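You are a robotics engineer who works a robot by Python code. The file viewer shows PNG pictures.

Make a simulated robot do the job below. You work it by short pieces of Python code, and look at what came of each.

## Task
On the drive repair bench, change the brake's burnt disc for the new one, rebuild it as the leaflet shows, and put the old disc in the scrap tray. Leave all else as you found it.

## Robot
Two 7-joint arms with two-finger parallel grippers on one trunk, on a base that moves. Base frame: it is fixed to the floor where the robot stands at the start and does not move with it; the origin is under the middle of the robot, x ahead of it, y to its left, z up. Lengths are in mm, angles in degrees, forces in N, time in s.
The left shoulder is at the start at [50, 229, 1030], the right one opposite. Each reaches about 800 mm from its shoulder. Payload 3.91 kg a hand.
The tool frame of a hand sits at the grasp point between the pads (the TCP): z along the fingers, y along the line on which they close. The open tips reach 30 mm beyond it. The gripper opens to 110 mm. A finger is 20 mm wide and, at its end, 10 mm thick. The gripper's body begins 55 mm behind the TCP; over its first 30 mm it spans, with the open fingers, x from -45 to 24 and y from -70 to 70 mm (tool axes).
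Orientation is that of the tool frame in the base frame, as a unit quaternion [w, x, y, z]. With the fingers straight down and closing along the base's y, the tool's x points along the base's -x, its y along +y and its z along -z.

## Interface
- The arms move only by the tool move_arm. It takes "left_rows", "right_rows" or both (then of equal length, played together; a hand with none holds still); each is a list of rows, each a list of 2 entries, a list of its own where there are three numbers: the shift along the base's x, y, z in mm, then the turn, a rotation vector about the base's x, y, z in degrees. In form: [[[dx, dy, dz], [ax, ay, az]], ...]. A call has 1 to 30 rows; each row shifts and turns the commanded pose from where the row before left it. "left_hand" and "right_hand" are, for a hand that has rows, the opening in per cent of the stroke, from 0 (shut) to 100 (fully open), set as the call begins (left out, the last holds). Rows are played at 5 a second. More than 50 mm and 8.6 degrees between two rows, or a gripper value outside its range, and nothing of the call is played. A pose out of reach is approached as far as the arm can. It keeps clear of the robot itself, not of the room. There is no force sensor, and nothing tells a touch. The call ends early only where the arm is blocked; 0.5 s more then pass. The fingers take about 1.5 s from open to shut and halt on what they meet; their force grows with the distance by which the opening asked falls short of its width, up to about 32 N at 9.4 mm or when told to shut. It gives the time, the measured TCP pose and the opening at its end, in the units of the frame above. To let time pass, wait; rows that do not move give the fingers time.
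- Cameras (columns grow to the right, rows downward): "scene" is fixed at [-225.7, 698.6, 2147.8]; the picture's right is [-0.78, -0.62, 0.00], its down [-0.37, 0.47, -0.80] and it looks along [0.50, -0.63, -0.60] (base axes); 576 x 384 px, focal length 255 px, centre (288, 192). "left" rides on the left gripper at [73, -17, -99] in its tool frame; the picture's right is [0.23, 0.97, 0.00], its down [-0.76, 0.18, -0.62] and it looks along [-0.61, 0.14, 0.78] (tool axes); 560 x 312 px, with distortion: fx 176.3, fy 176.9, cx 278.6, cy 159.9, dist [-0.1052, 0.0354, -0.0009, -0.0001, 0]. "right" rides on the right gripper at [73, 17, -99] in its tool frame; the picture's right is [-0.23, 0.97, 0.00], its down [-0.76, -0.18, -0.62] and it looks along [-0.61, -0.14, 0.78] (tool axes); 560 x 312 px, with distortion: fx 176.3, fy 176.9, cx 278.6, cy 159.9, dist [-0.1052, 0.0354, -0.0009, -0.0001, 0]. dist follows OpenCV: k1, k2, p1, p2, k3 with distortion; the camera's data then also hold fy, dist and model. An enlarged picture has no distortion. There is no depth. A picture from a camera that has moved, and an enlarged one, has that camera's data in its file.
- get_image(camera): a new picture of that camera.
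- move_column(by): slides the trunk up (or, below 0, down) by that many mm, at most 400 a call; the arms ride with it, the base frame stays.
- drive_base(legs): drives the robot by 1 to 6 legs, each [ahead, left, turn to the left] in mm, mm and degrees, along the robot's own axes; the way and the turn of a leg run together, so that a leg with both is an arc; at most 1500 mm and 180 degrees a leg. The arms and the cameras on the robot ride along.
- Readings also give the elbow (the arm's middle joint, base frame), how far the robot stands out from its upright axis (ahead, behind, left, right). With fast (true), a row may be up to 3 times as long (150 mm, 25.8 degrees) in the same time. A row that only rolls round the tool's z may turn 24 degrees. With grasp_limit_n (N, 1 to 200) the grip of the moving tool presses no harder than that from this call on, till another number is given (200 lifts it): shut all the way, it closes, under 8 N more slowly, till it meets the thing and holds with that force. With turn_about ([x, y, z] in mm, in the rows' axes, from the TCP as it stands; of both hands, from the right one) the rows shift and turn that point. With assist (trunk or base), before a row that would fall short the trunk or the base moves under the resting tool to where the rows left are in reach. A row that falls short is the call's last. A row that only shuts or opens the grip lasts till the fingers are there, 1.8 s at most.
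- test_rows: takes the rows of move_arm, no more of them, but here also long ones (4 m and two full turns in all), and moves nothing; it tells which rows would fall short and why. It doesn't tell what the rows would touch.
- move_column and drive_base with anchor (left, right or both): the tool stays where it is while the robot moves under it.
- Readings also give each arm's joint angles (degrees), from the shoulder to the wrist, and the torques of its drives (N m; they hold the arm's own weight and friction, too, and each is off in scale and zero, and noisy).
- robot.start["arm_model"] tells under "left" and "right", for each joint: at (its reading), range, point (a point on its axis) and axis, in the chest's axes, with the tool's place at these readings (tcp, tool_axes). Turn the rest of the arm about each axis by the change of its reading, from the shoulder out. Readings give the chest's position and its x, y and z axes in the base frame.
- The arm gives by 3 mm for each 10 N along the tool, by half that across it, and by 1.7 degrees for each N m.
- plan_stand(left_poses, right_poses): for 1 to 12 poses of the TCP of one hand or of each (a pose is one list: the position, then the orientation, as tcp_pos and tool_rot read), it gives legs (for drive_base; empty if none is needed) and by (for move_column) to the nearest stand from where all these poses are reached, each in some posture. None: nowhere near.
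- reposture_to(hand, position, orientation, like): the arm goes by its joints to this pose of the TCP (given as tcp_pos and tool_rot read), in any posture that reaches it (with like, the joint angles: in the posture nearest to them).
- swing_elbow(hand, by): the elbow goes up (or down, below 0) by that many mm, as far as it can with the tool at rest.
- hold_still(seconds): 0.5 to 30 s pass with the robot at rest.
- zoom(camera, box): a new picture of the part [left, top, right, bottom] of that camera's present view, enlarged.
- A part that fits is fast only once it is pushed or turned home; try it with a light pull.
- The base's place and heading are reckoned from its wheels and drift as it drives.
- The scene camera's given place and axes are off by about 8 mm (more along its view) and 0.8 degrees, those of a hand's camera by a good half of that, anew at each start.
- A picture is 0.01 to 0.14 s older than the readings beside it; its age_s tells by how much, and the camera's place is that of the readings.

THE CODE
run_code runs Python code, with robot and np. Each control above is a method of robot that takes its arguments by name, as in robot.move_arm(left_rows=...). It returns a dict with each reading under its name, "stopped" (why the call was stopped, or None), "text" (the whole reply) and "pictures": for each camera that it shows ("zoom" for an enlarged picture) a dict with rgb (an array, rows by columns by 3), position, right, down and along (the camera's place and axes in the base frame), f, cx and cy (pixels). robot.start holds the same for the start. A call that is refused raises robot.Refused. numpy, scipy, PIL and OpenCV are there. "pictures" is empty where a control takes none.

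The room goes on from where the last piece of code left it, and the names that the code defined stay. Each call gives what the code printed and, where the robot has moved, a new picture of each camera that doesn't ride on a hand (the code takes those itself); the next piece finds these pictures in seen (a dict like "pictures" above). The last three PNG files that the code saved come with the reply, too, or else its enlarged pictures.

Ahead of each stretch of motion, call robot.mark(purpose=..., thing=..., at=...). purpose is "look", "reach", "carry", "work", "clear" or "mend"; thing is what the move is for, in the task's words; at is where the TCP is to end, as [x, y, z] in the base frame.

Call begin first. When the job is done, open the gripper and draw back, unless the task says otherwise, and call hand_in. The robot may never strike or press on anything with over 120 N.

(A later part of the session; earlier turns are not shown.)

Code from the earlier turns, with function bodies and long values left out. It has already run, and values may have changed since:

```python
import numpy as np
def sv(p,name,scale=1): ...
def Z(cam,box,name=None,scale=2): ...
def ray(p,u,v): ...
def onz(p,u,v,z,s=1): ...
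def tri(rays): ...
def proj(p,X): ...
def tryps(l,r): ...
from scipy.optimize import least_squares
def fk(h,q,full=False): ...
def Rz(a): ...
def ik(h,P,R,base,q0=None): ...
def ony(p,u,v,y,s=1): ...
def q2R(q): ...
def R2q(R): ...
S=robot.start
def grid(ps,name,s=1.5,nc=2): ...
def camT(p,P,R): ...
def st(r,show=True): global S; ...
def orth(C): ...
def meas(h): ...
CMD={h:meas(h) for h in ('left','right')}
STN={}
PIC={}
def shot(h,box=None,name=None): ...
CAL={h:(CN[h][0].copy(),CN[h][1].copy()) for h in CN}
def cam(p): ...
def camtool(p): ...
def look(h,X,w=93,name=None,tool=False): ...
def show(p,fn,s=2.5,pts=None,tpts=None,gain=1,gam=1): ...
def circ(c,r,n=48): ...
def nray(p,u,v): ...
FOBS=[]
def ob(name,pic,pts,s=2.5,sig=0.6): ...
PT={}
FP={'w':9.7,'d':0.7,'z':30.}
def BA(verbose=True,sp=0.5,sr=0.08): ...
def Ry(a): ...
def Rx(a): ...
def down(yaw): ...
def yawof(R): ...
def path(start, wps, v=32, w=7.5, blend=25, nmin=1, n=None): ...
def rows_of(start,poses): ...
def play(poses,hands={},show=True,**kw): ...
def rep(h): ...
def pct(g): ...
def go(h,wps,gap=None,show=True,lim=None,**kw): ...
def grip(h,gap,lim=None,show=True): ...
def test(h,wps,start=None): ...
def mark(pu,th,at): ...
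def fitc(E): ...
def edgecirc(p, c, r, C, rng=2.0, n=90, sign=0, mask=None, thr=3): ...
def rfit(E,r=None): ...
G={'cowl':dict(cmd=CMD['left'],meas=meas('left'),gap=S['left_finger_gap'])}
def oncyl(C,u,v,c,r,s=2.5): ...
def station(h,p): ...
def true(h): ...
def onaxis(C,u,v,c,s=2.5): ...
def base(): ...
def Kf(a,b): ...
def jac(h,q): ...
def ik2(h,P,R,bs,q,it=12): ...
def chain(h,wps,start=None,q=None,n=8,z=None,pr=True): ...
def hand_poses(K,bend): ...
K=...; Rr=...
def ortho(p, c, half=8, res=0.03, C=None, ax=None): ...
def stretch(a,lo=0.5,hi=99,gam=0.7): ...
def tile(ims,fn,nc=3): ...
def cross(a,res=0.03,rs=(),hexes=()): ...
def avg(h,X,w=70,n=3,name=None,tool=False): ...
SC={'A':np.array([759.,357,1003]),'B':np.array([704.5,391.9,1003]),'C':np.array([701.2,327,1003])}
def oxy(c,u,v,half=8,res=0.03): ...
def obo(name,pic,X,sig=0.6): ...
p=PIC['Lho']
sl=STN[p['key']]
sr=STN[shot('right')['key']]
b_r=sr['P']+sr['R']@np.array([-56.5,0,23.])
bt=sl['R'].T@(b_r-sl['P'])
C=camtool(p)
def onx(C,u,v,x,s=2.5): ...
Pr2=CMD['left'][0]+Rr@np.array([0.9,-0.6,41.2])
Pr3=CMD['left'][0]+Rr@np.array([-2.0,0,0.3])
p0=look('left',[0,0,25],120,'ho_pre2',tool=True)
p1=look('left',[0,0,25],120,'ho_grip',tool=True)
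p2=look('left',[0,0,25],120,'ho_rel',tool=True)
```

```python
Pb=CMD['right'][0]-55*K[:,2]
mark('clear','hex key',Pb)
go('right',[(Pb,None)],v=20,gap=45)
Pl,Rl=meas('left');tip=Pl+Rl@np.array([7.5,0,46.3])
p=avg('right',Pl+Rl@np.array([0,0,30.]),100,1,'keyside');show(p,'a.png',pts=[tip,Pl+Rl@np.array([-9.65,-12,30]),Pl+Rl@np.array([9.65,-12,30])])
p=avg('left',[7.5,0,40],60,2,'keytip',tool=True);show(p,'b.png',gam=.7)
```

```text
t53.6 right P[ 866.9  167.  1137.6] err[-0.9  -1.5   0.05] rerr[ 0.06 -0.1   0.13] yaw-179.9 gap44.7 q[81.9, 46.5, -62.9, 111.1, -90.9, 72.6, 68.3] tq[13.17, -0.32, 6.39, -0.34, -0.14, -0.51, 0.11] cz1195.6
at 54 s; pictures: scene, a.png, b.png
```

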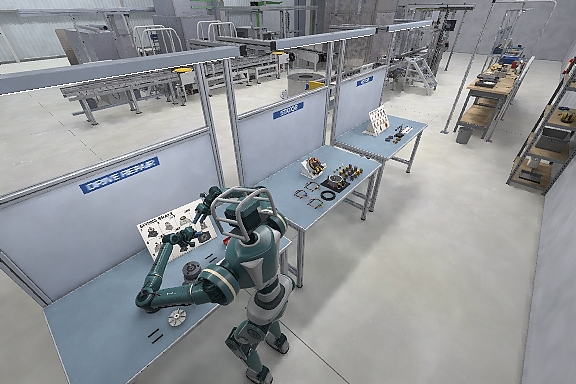

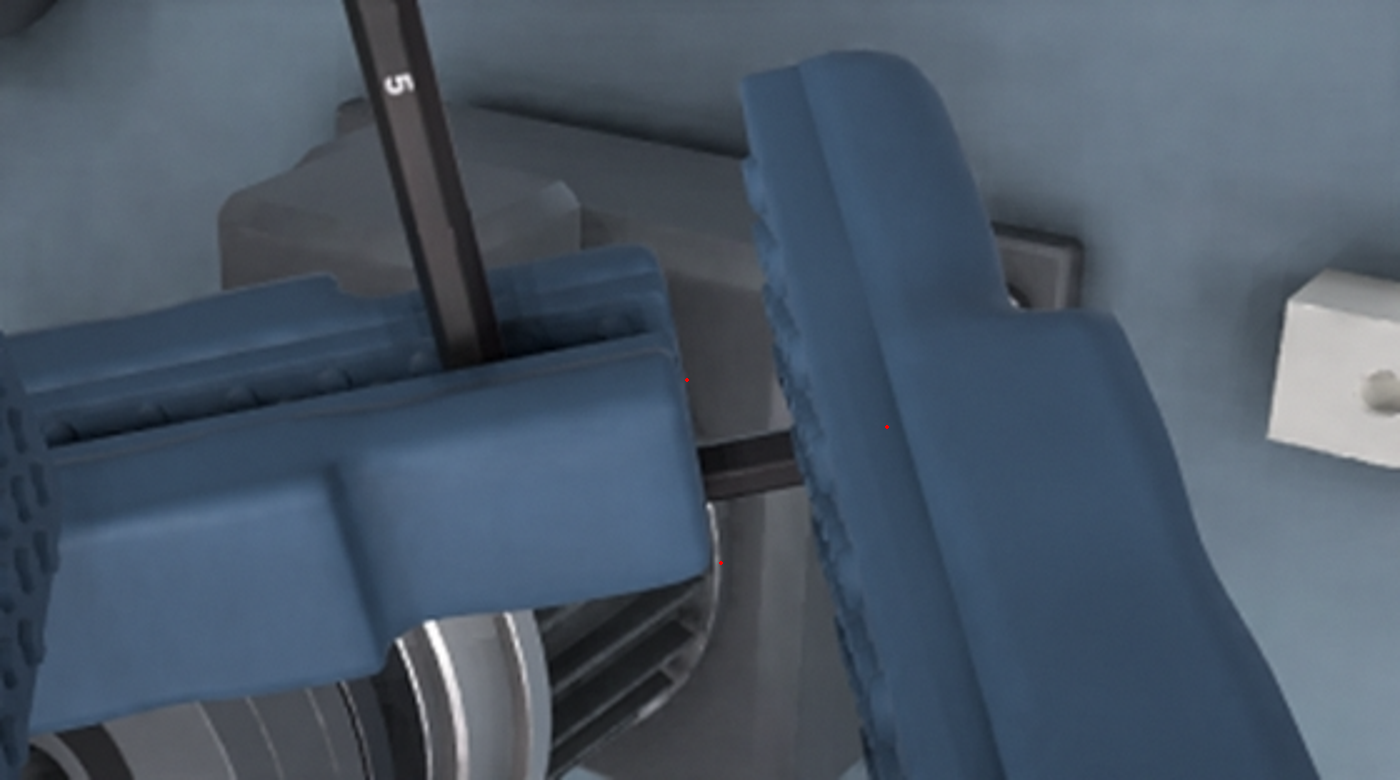

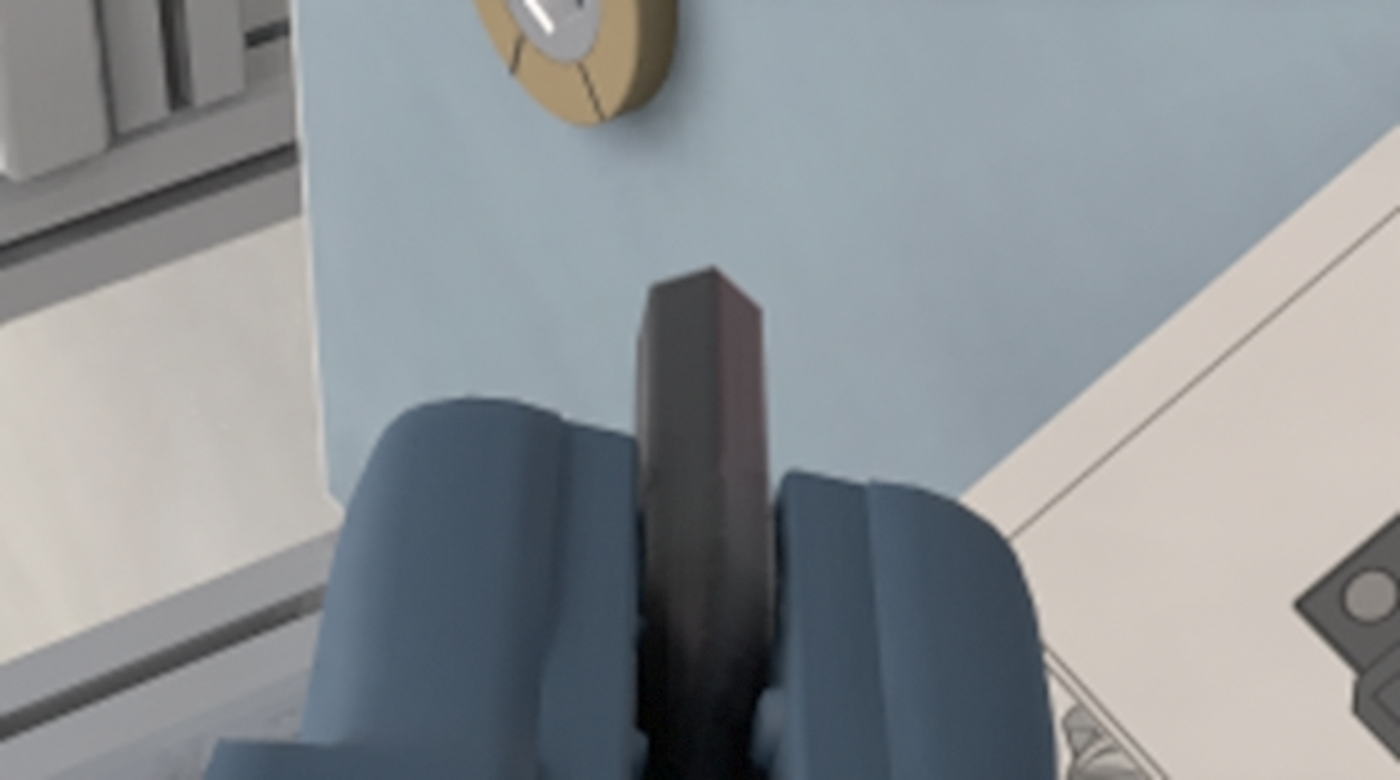

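```python
def intool(p,P,R):
    q=cam(p);q['position']=R.T@(q['position']-P)
    for k in ('right','down','along'): q[k]=R.T@q[k]
    return q
def ony_(C,u,v,y,s=2.5):
    o,d=ray(C,u/s,v/s);return o+d*(y-o[1])/d[1]
sl=STN[PIC['keytip']['key']];C=intool(PIC['keyside'],sl['P'],sl['R'])
print('long',[ony_(C,u,v,0) for u,v in [(342,0),(416,0),(440,350),(499,350)]])
print('short',[ony_(C,u,v,0) for u,v in [(700,448),(708,501),(790,432),(803,484)]])
print('pad corner',ony_(C,673,333,-3.1),ony_(C,55,446,-3.1))
p=PIC['keytip']
for (u,v),xs,ys in [((637,436),1,-1),((787,470),1,1)]: FOBS.append(('left',nray(p,u/2.5,v/2.5),xs,ys,4.3))
BA(False);print(CAL['left'][0],FP)
for z in (45,46,47):
    V=[onz(camtool(p),u,v,z,2.5) for u,v in [(714,266),(651,287),(762,309),(637,345)]];print(z,V)
```

```text
long [array([-43.11,   0.  ,   9.11]), array([-41.83,   0.  ,  14.67]), array([-9.95,  0.  ,  9.68]), array([-8.82,  0.  , 14.59])]
short [array([ 5.24,  0.  , 29.84]), array([11.2 ,  0.  , 29.68]), array([ 5.3 ,  0.  , 37.78]), array([11.22,  0.  , 38.21])]
pad corner [-9.25 -3.1  29.38] [ -9.75  -3.1  -24.45]
[  70.26  -14.89 -100.1 ] {'w': np.float64(9.643180028741645), 'd': np.float64(0.9275857889807632), 'z': np.float64(29.957051400305403)}
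45 [array([11.07, -0.23, 45.  ]), array([ 9.53, -2.65, 45.  ]), array([ 9.64,  2.24, 45.  ]), array([ 6.81, -2.67, 45.  ])]
46 [array([10.66, -0.13, 46.  ]), array([ 9.12, -2.57, 46.  ]), array([ 9.22,  2.35, 46.  ]), array([ 6.38, -2.58, 46.  ])]
47 [array([10.25, -0.03, 47.  ]), array([ 8.7 , -2.48, 47.  ]), array([ 8.81,  2.47, 47.  ]), array([ 5.94, -2.5 , 47.  ])]
at 54 s; pictures: none, as the robot has not moved
```

```python
KT=np.array([7.95,-0.15,45.5])
def kpose(X,yaw): 
    R=down(yaw);return (np.array(X,float)-R@KT,R)
for k in 'ABC': SC[k]=PT['s'+k].copy()
hA=kpose(SC['A']+[0,0,5],-2.6)
w=[kpose(SC['A']+[5,-15,45],-2.6),hA]
test('left',w+[kpose(SC['A'],y) for y in (50,95,0,-90,-150,-205)])
mark('carry','hex key into the first screw',hA[0])
play({'left':path(CMD['left'],[w[0],hA+(12,)],v=26),'right':[CMD['right']]},{'right':100})
p=avg('left',SC['A'],70,2,'LA1');show(p,'a.png',gam=.7)
p=look('right',[722,359,1005],93,'RA1');show(p,'b.png',gam=.7)
```

```text
every row is in reach
t56.6 left P[ 767.7  357.2 1051.9] err[ 0.9  -0.12 -0.84] rerr[-0.11  0.    0.19] yaw-2.4 gap4.5 q[95.0, 34.9, -88.2, 109.1, 95.5, -93.0, 61.9] tq[12.43, -2.53, 4.36, -0.78, 0.01, -0.01, -0.1] cz1199.2
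t56.6 right P[ 868.5  168.  1138.3] err[ 0.7  -0.5   0.75] rerr[ 0.07 -0.21  0.09] yaw-179.9 gap109.6 q[81.5, 46.4, -63.2, 111.1, -91.2, 72.3, 68.1] tq[12.58, 0.19, 6.44, -0.21, -0.15, -0.54, 0.1] cz1199.2
at 57 s; pictures: scene, a.png, b.png
```

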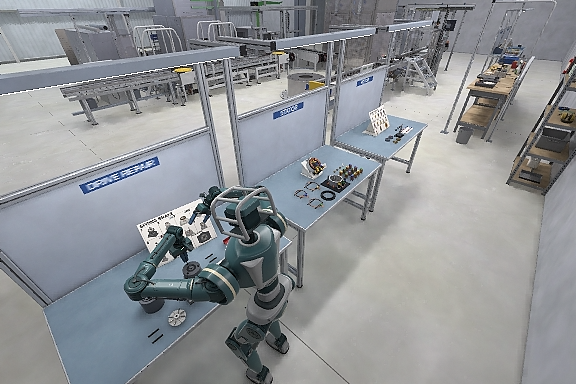

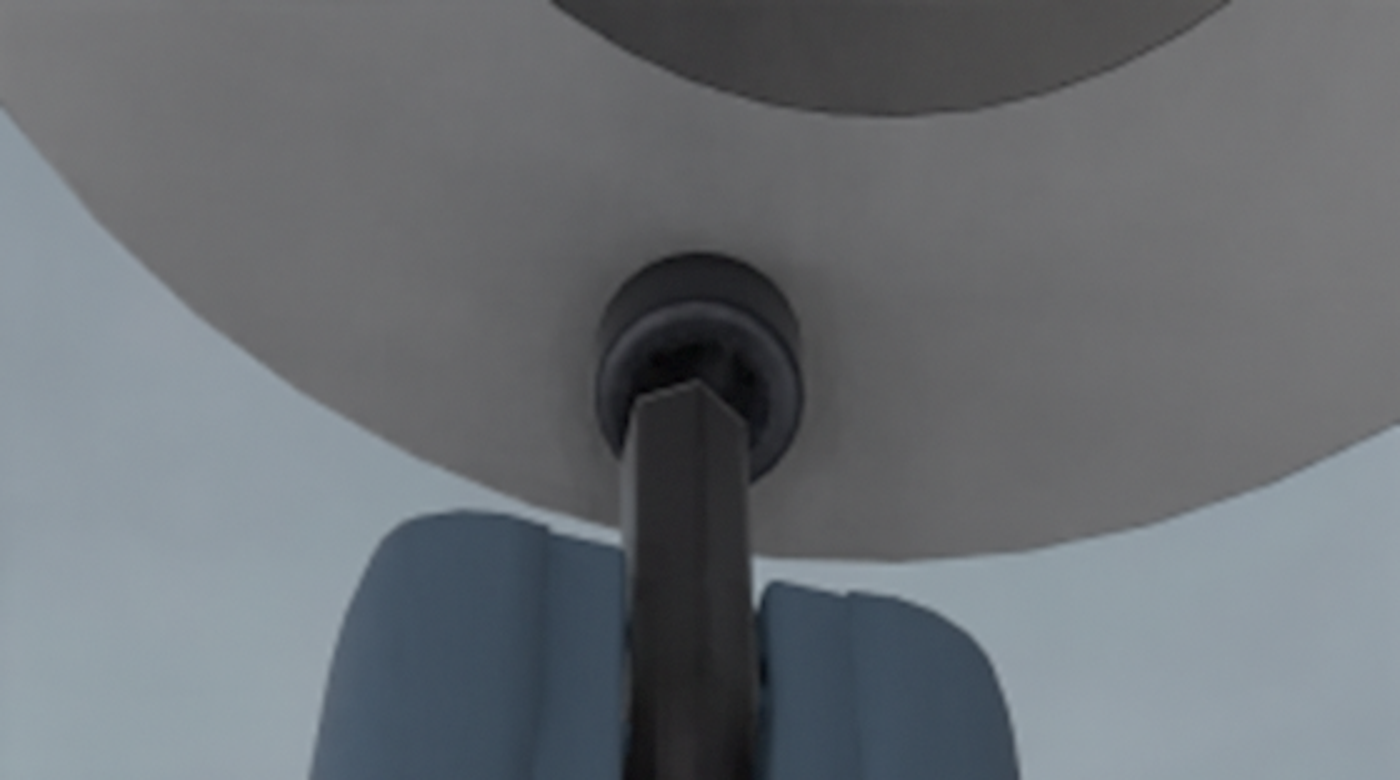

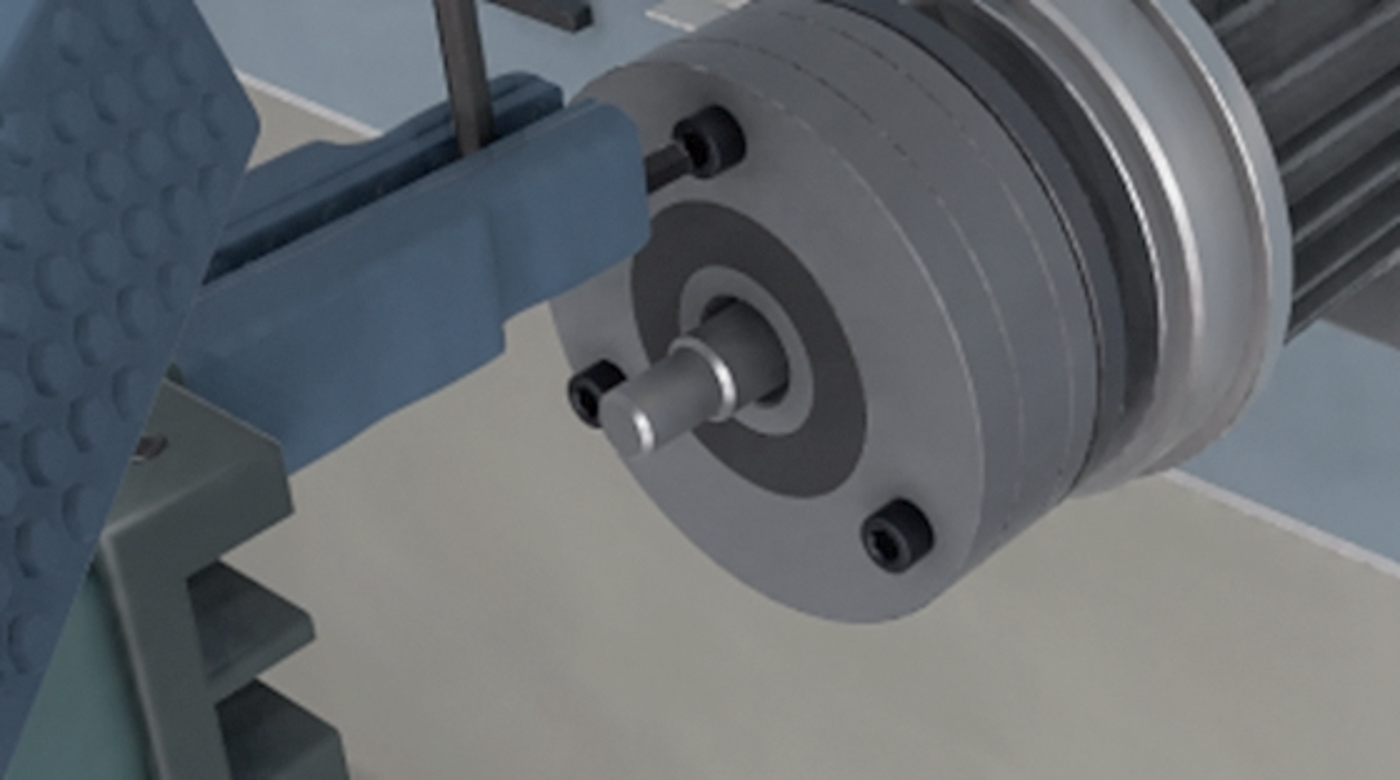

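```python
MC=np.array([721.87,359.2])
p=PIC['L5']
for z in (995,996,996.5,997,998):
    print(z,[np.r_[rfit(edgecirc(p,[*MC,z],r,cam(p),1.5,n=120))[0],rfit(edgecirc(p,[*MC,z],r,cam(p),1.5,n=120))[1:]] for r in (24.7,14,45.5)])
p=PIC['R4']
for z in (995,996,997):
    print(z,[np.r_[rfit(edgecirc(p,[*MC,z],r,cam(p),1.5,n=120))[0],rfit(edgecirc(p,[*MC,z],r,cam(p),1.5,n=120))[1:]] for r in (24.7,14)])
```

```text
995 [array([722.43, 359.13,  25.15,   0.02, 120.  ]), array([722.43, 359.17,  14.19,   0.02, 116.  ]), array([721.59, 358.87,  46.26,   0.1 ,  25.  ])]
996 [array([722.11, 359.2 ,  25.01,   0.02, 120.  ]), array([722.11, 359.24,  14.11,   0.02, 115.  ]), array([721.25, 358.79,  46.  ,   0.07,  18.  ])]
996.5 [array([721.95, 359.23,  24.94,   0.02, 120.  ]), array([721.95, 359.27,  14.07,   0.02, 115.  ]), array([722.02, 359.24,  46.59,   0.08,  23.  ])]
997 [array([721.79, 359.26,  24.87,   0.02, 120.  ]), array([721.79, 359.31,  14.04,   0.02, 117.  ]), array([721.91, 359.12,  46.59,   0.08,  56.  ])]
998 [array([721.47, 359.33,  24.73,   0.02, 120.  ]), array([721.47, 359.38,  13.96,   0.02, 120.  ]), array([721.45, 359.34,  46.55,   0.08,  92.  ])]
995 [array([721.95, 360.62,  25.04,   0.03,  95.  ]), array([721.93, 360.59,  14.12,   0.02, 100.  ])]
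996 [array([721.9 , 359.73,  24.94,   0.03, 113.  ]), array([721.89, 359.73,  14.07,   0.02, 105.  ])]
997 [array([721.85, 358.87,  24.85,   0.04, 113.  ]), array([721.84, 358.87,  14.02,   0.01, 105.  ])]
at 57 s; pictures: none, as the robot has not moved
```

```python
ZM=996.6
RINGS=[(ZM,24.925),(ZM,14.065)]
def locring(p,rings,c=None,rng=(2.0,0.6,0.4),pr=True,fixz=False,thr=3):
    c=MC if c is None else c;s=STN[p['key']];s.setdefault('Pb',s['P'].copy());s.setdefault('Rb',s['R'])
    for rg in rng:
        C=cam(p);o=C['position'];D=[];zs=[];rs=[]
        for ring in rings:
            z,r=ring[:2];cc=ring[2] if len(ring)>2 else c
            E=edgecirc(p,[cc[0],cc[1],z],r,C,rg,n=120,thr=thr)
            if len(E): D.append(np.c_[E-o,np.full(len(E),z),np.full(len(E),r),np.tile(cc[:2],(len(E),1))])
        D=np.vstack(D)
        def f(x):
            oo=o+x;X=oo+D[:,:3]*((D[:,3]-oo[2])/D[:,2])[:,None];return np.r_[np.linalg.norm(X[:,:2]-D[:,5:7],axis=1)-D[:,4],x[2]*(10 if fixz else 0.02)]
        so=least_squares(f,np.zeros(3),loss='cauchy',f_scale=0.08 if rg<1 else 0.3);s['Pb']=s['Pb']+so.x
    if pr: print('loc',p['h'],'true-cmd',s['Pb']-s['cmd'][0],'true-read',s['Pb']-s['P'],'n',len(D),'med',round(np.median(np.abs(so.fun)),3))
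    return s['Pb'],s['Rb']
def locmag(h,w=110,pr=True):
    p=look(h,[*MC,ZM],w if h=='left' else 70,'mag');return locring(p,RINGS,pr=pr)
def tipnow(pr=True):
    P,R=locmag('left',pr=pr);return P+R@KT
tp=tipnow();print(tp-SC['A'])
print(rfit(edgecirc(PIC['LA1'],SC['A']-[0,0,0.4],4.75,cam(PIC['LA1']),0.6,mask=lambda a:60<a<110 or 250<a<300 or a<60 or a>300,thr=1)),SC['A'])
show(PIC['mag'],'a.png',pts=np.vstack([circ([*MC,ZM],24.925),circ(SC['A'],4.75,24)]))
```

```text
loc left true-cmd [ 0.2  -0.49 -0.62] true-read [-0.32 -0.07 -0.01] n 216 med 0.02
[ 0.19 -0.61  4.38]
(array([758.79, 357.53]), np.float64(4.844455501704195), np.float64(0.021839665025580324), 37) [ 758.85  357.53 1002.24]
at 57 s; pictures: a.png
```

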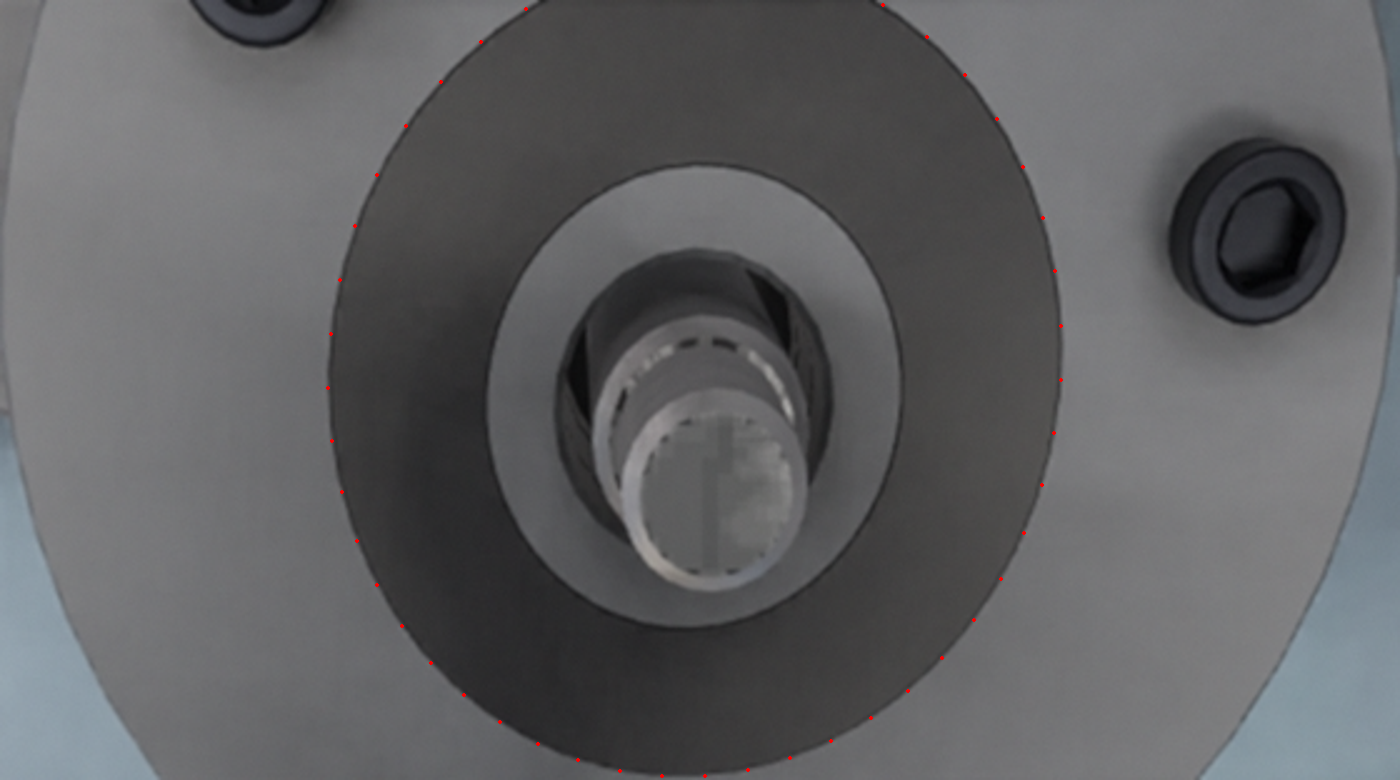

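```python
def nudge(h,d,R=None,n=2,show=False,**kw):
    return go(h,[(CMD[h][0]+np.array(d,float),R)],n=n,show=show,**kw)
nudge('left',[-0.19,0.61,-3.7])
tp=tipnow();e=tp-SC['A'];print(e)
if np.linalg.norm(e[:2])<0.4:
    mark('work','first screw',CMD['left'][0]-[0,0,5])
    nudge('left',[-e[0],-e[1],-e[2]-4.0],n=4,show=True)
    tp=tipnow();print(tp-SC['A'])
p=avg('left',SC['A'],70,1,'LA2');show(p,'a.png',gam=.7)
```

```text
loc left true-cmd [-0.33 -0.21 -0.38] true-read [-1.22  0.1   0.34] n 210 med 0.017
[-0.54  0.29  0.93]
at 57 s; pictures: scene, a.png
```

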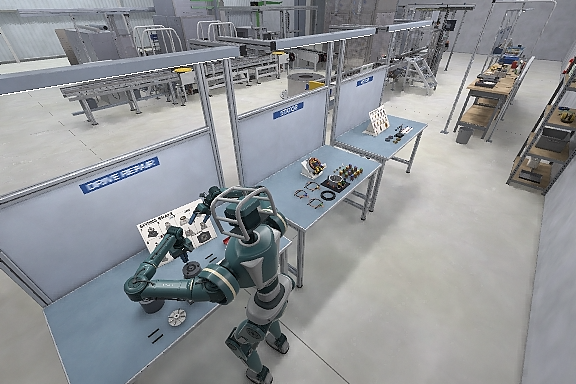

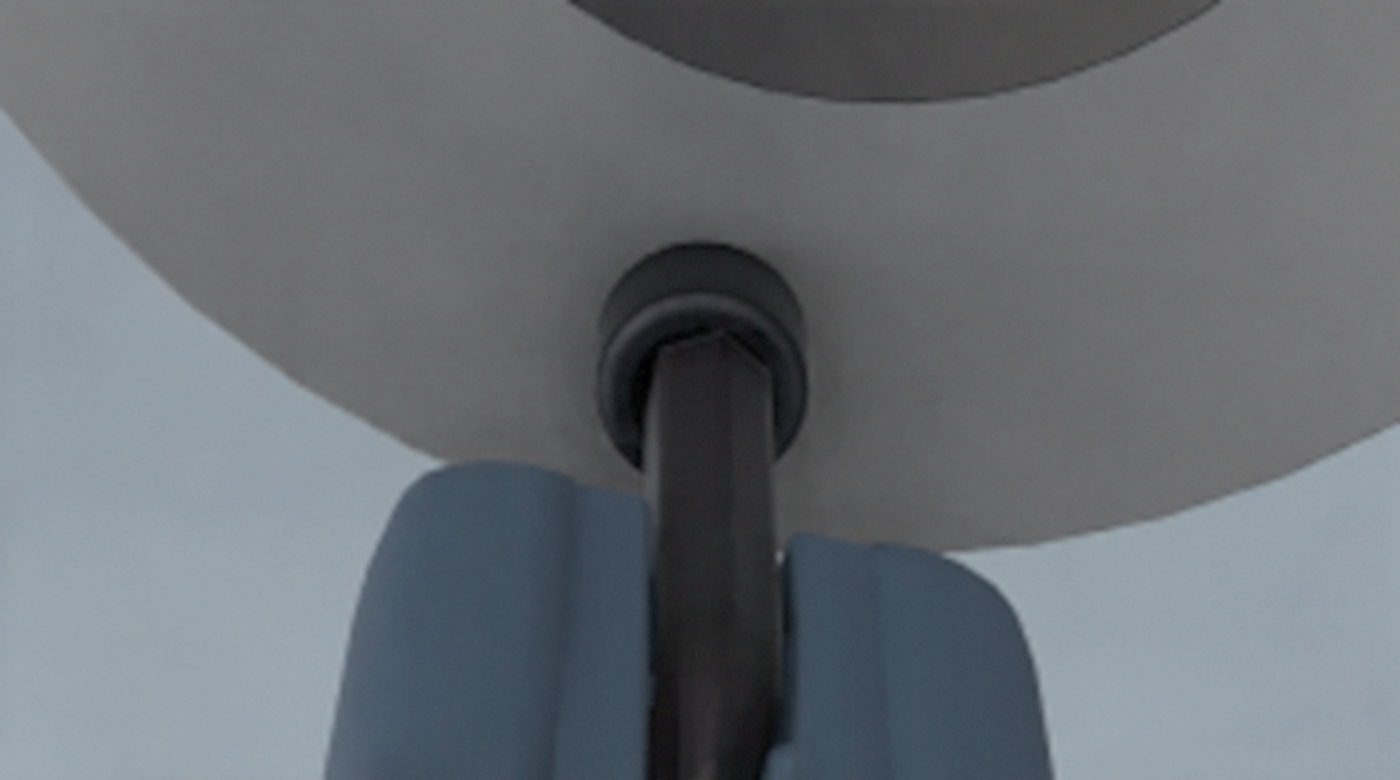

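```python
mark('work','first screw',CMD['left'][0]-[0,0,5])
P0=CMD['left'][0];d=np.array([-e[0]*0.8,-e[1]*0.8,0]);Rn=CMD['left'][1]
play({'left':[(P0+d+[0,0,dz],Rn) for dz in (-0.4,-1.4,-3,-5)]})
tp=tipnow();print(tp-SC['A'])
p=avg('left',SC['A'],70,1,'LA3');show(p,'a.png',gam=.7)
```

```text
t58.3 left P[ 767.   357.5 1045.8] err[-0.04 -0.2   1.76] rerr[-0.11  0.    0.19] yaw-2.4 gap4.5 q[94.3, 35.0, -88.6, 109.3, 94.6, -92.4, 61.9] tq[10.75, -2.76, 3.21, -0.41, -0.09, 0.16, -0.07] cz1199.3
loc left true-cmd [-0.41 -0.36  0.78] true-read [-0.42 -0.01 -0.78] n 206 med 0.016
[-0.15 -0.08 -2.92]
at 58 s; pictures: scene, a.png
```

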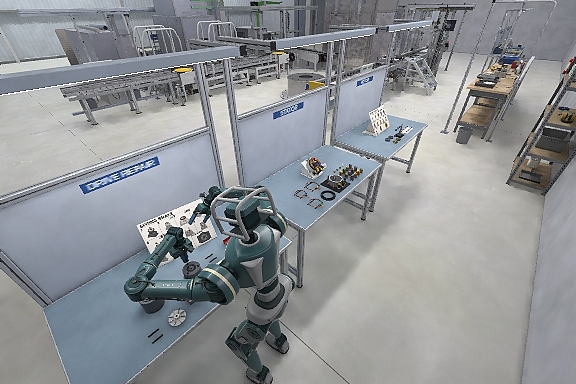

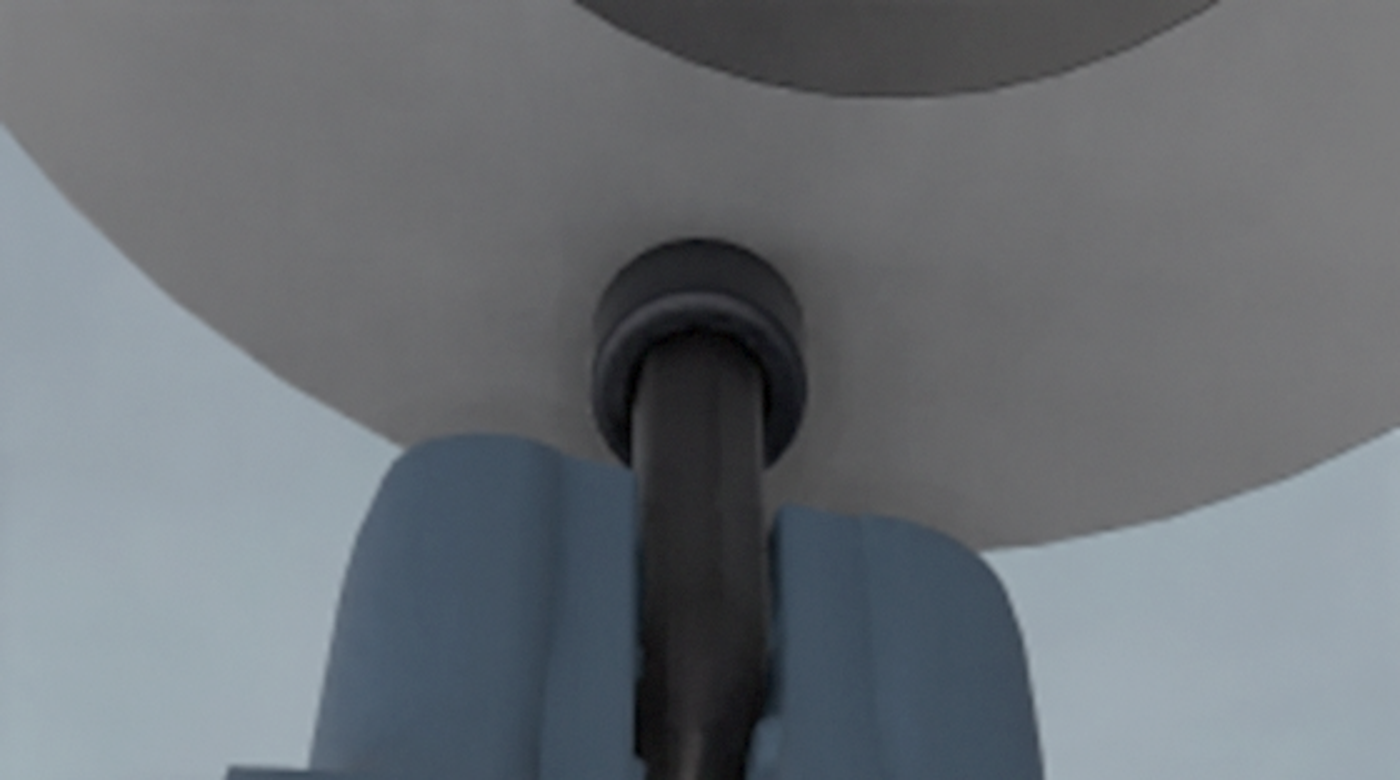

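```python
def ctip(): return CMD['left'][0]+CMD['left'][1]@KT
def turn(dy,dz=0,step=8,show=True,fast=False,dxy=(0,0)):
    X=ctip();R=CMD['left'][1];n=max(1,int(np.ceil(abs(dy)/step)));ps=[]
    for i in range(1,n+1):
        Ri=Rz(dy*i/n)@R;ps.append((X+np.array([dxy[0],dxy[1],dz])*i/n-Ri@KT,Ri))
    return play({'left':ps},show=show,**({'fast':True} if fast else {}))
for i in range(4):
    turn(4)
    if S['left_finger_gap']>5.6 or S['stopped']: break
p=avg('left',SC['A'],70,1,'LA4');show(p,'a.png',gam=.7)
```

```text
t59.0 left P[ 766.9  357.1 1045.1] err[-0.14 -1.15  1.06] rerr[-0.23 -0.23 -0.14] yaw1.3 gap4.5 q[94.2, 35.2, -88.5, 109.5, 94.5, -92.3, 65.6] tq[11.31, -2.24, 2.95, -0.19, 0.02, -0.17, -0.02] cz1199.2
t59.4 left P[ 766.1  357.9 1044.3] err[-0.9  -0.91  0.26] rerr[-0.22 -0.13 -0.36] yaw5.0 gap4.5 q[94.2, 35.4, -88.5, 109.5, 94.6, -92.3, 69.2] tq[11.78, -2.05, 3.5, -0.97, -0.15, -0.36, 0.07] cz1199.1
t59.9 left P[ 766.2  358.4 1044.3] err[-0.71 -0.95  0.26] rerr[-0.24  0.1  -0.45] yaw8.9 gap4.5 q[94.1, 35.3, -88.5, 109.3, 94.7, -92.4, 73.0] tq[11.3, -2.73, 3.17, -1.29, -0.36, -0.07, 0.04] cz1200.4
t60.5 left P[ 767.4  359.9 1045.1] err[0.61 0.   1.06] rerr[-0.11 -0.01 -0.19] yaw13.2 gap4.5 q[94.2, 35.4, -88.5, 109.5, 94.5, -92.4, 77.3] tq[11.67, -2.64, 2.88, -0.84, -0.46, -0.37, 0.01] cz1200.3
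at 60 s; pictures: scene, a.png
```

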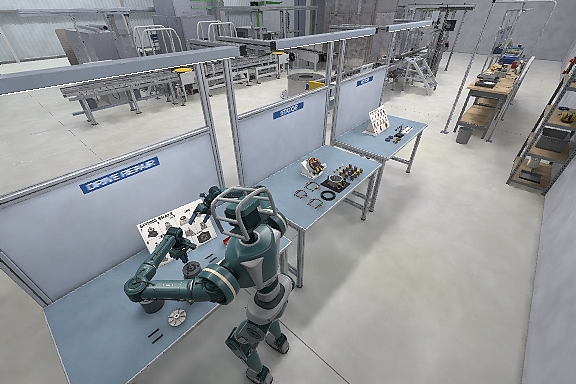

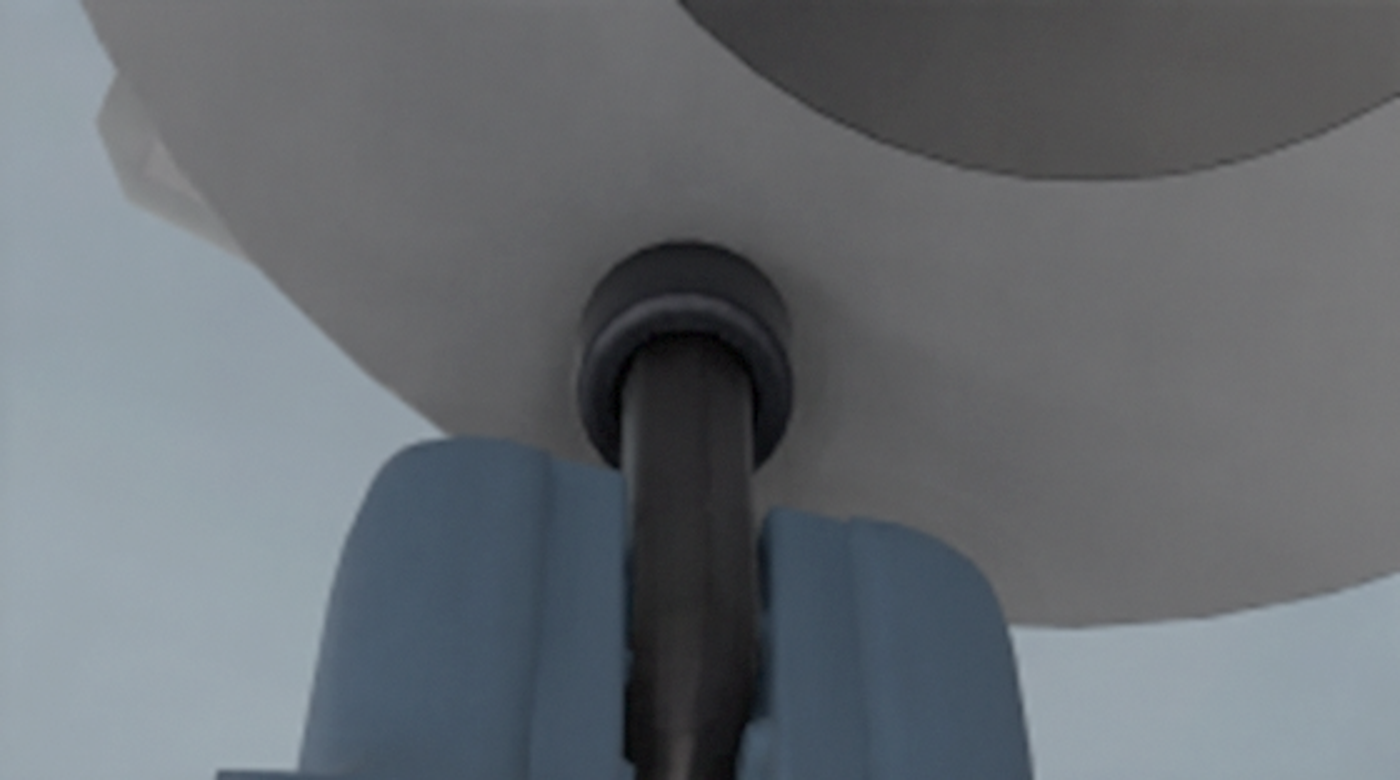

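```python
RH0=avg('right',SC['A'],50,3,'RA0')
for d in (16,32,36):
    turn(d)
    if S['left_finger_gap']>5.6 or S['stopped']: break
tp=tipnow();print(tp-SC['A'])
p=avg('left',SC['A'],70,1,'LA5');grid([PIC['LA3'],p,RH0,avg('right',SC['A'],50,3,'RA2')],'a.png',1.4)
```

```text
t61.2 left P[ 766.   362.  1045.4] err[0.05 0.06 1.36] rerr[-0.25  0.05 -0.08] yaw29.3 gap4.5 q[94.0, 35.9, -88.3, 109.6, 94.7, -92.5, 93.1] tq[11.02, -2.07, 3.22, -0.69, -0.42, -0.12, -0.03] cz1200.3
t62.3 left P[ 763.   363.9 1045.8] err[ 0.23 -1.06  1.76] rerr[-0.16  0.04 -0.06] yaw61.3 gap4.5 q[96.0, 36.6, -90.4, 110.5, 95.7, -91.1, 125.2] tq[11.17, -2.25, 3.77, -0.79, -0.36, -0.04, -0.03] cz1199.2
t63.7 left P[ 757.6  366.2 1045.5] err[-0.32  0.43  1.46] rerr[ 0.01 -0.16  0.3 ] yaw97.7 gap4.5 q[96.8, 37.1, -91.3, 111.7, 96.0, -90.6, 162.1] tq[10.42, -2.35, 2.55, -0.25, 0.12, -0.21, -0.11] cz1199.6
loc left true-cmd [-0.28 -0.41  1.38] true-read [-0.45 -0.53 -0.11] n 199 med 0.023
[ 0.09 -0.02 -2.32]
at 64 s; pictures: scene, a.png
```

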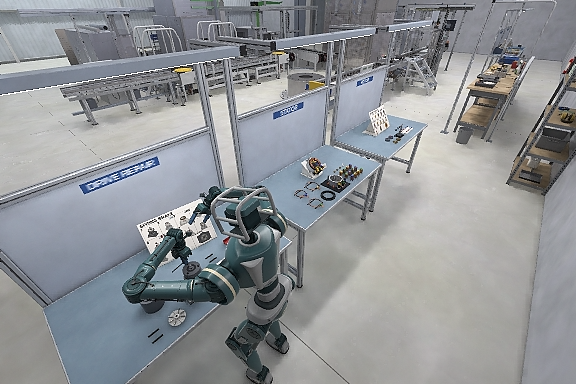

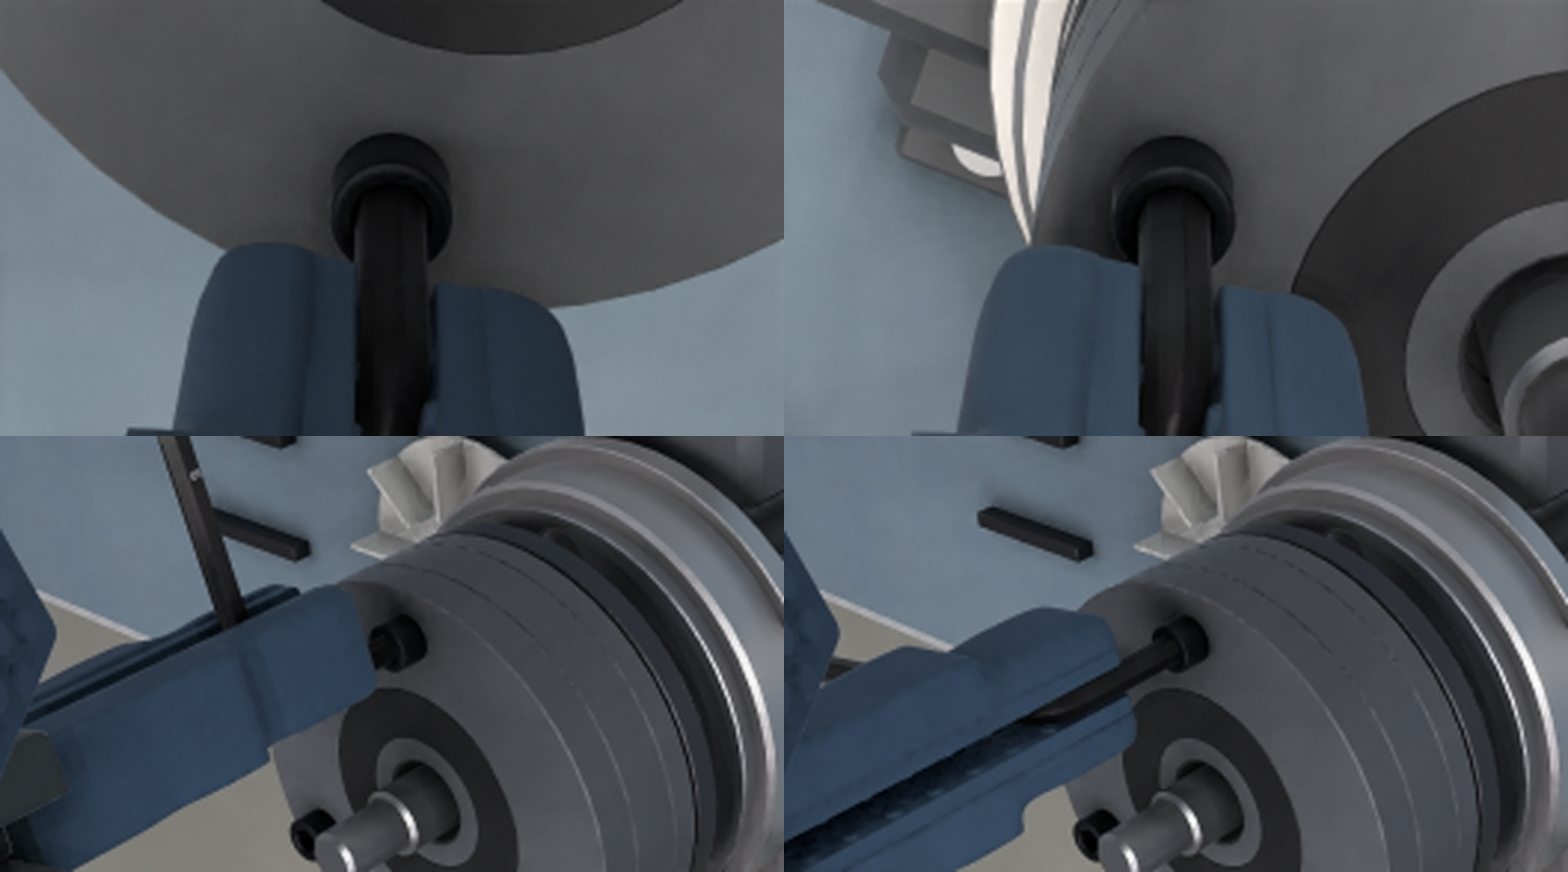

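```python
def cyaw():
    # continuous yaw of the left hand, from joint 7
    y=yawof(CMD['left'][1]);g=S['left_joint angles'][6]-65
    return y+360*round((g-y)/360)
def rewind(dy,lift,end_dz,X1=None,step=22):
    X=ctip();R=CMD['left'][1];X1=X.copy() if X1 is None else np.array(X1,float)
    ps=[(X+[0,0,lift*f]-R@KT,R) for f in (0.45,1.0)]
    n=int(np.ceil(abs(dy)/step))+1;w=np.ones(n);w[0]=w[-1]=.5;s=np.cumsum(w)/w.sum()
    for f in s:
        Ri=Rz(dy*f)@R;Xi=X+(X1-X)*f;Xi[2]=X[2]+lift+(X1[2]+end_dz-X[2]-lift)*max(0,(f-0.7)/0.3);ps.append((Xi-Ri@KT,Ri))
    return play({'left':ps},fast=True)
rewind(-300,9.5,7.5)
print(cyaw())
tp=tipnow();print(tp-SC['A'])
p=avg('left',SC['A'],60,3,'LA6')
def headview(p,X,ang=None,half=8): return cross(stretch(ortho(p,X,half),hi=60,gam=.8),rs=[4.8],hexes=[(5.2,ang)] if ang is not None else [])
tile([headview(p,SC['A']+[0,0,dz],cyaw()) for dz in (0,0.6,1.2)],'a.png');show(p,'b.png',2,gam=.6)
```

```text
t67.4 left P[ 753.1  360.6 1051.7] err[ 1.4  -0.22  0.16] rerr[ 0.11 -0.02 -0.13] yaw157.3 gap4.5 q[91.2, 36.4, -83.0, 112.8, 93.7, -96.9, -136.1] tq[12.36, -2.39, 4.42, -0.38, -0.09, 0.04, -0.01] cz1195.8
-202.60000000000002
loc left true-cmd [-0.42 -0.12 -1.34] true-read [-1.02  0.3  -0.83] n 51 med 0.027
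[-0.14  0.36  2.46]
at 67 s; pictures: scene, a.png, b.png
```

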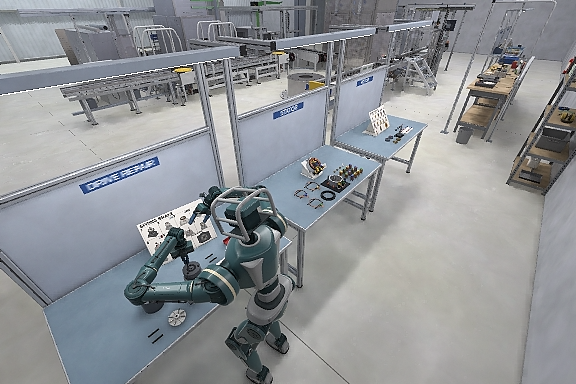

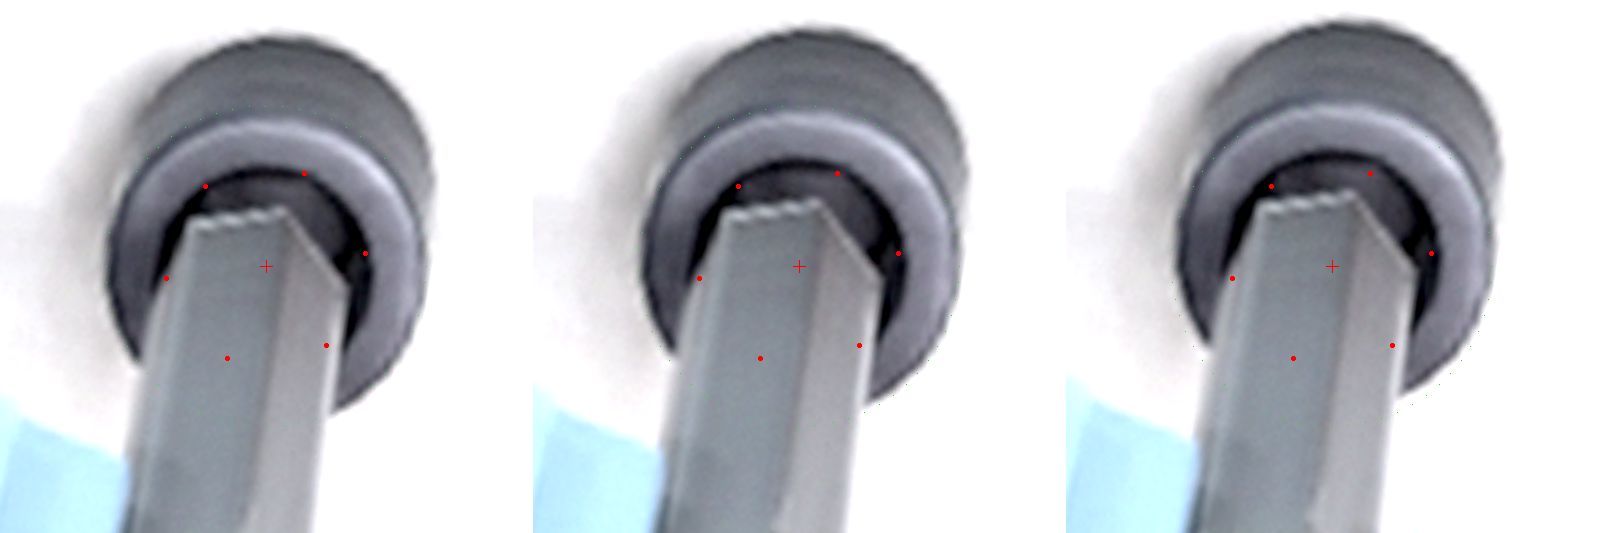

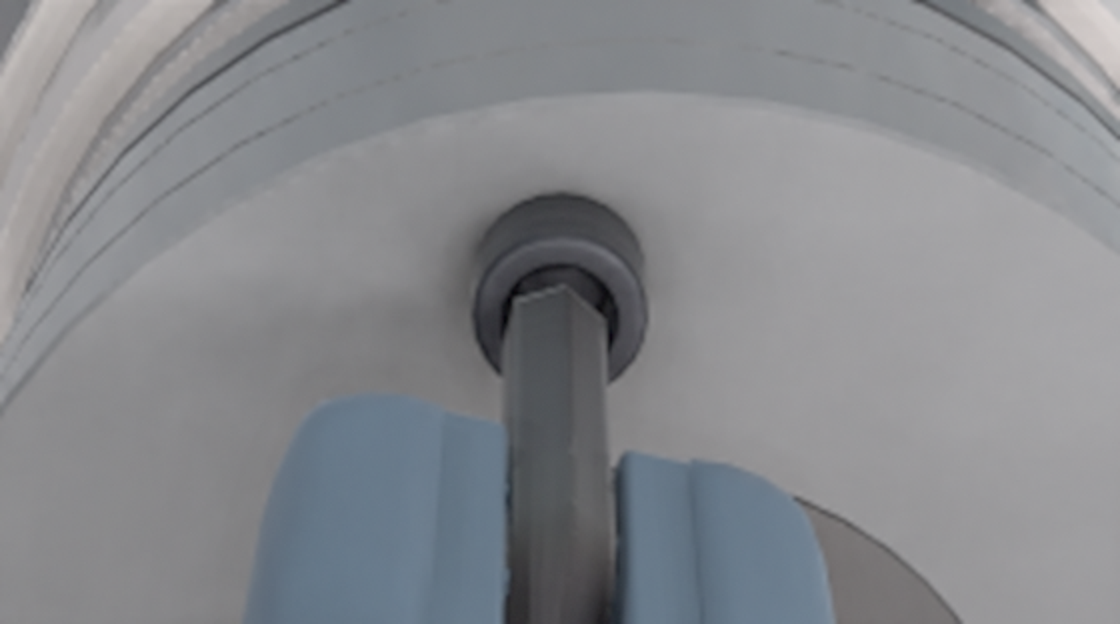

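```python
RISE={'A':0.65,'B':0,'C':0}
def seat(k,e,dyaw=0,press=1.0):
    # e: true tip minus head top centre
    X=ctip();R=Rz(dyaw)@CMD['left'][1];d=np.array([-e[0],-e[1],0])*0.85
    zs=[z for z in ([e[2]*0.55] if e[2]>2.5 else [])+[0.9,-0.3,-1.8,-3-press]]
    play({'left':[(X+d+[0,0,z-e[2]]-R@KT,R) for z in zs]},show=False)
    tp=tipnow(False);e2=tp-SC[k]-[0,0,RISE[k]];print('seated',k,e2,'tq',S['left_joint torques']);return e2
e=tp-SC['A']-[0,0,RISE['A']]
e2=seat('A',e,-1.5)
if e2[2]<-2:
    turn(150,0.9,step=15,fast=True);print(tipnow(False)-SC['A'])
    turn(151.5,0.9,step=15,fast=True);print(tipnow(False)-SC['A'])
p=avg('left',SC['A'],70,1,'LA7');grid([PIC['LA5'],p,PIC['RA2'],avg('right',SC['A'],50,3,'RA3')],'a.png',1.4)
```

```text
seated A [-0.36 -0.09 -3.64] tq [11.99, -3.02, 4.4, -0.76, -0.08, 0.3, -0.07]
t71.0 left P[ 764.1  351.  1045.4] err[ 0.11 -0.25 -1.23] rerr[ 0.05 -0.15  0.2 ] yaw-53.9 gap4.5 q[92.0, 34.0, -85.2, 109.8, 93.4, -95.1, 12.1] tq[12.48, -4.1, 4.7, -0.74, 0.1, 0.44, -0.06] cz1197.8
[-0.01  0.15 -1.96]
t73.7 left P[ 758.2  365.7 1046.6] err[ 0.16  0.23 -0.93] rerr[0.07 0.25 0.14] yaw97.5 gap4.5 q[95.2, 37.0, -89.2, 111.4, 95.6, -92.1, 161.9] tq[12.31, -2.94, 4.64, -1.01, -0.17, -0.04, -0.11] cz1200.7
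[ 0.1   0.24 -0.78]
at 74 s; pictures: scene, a.png
```

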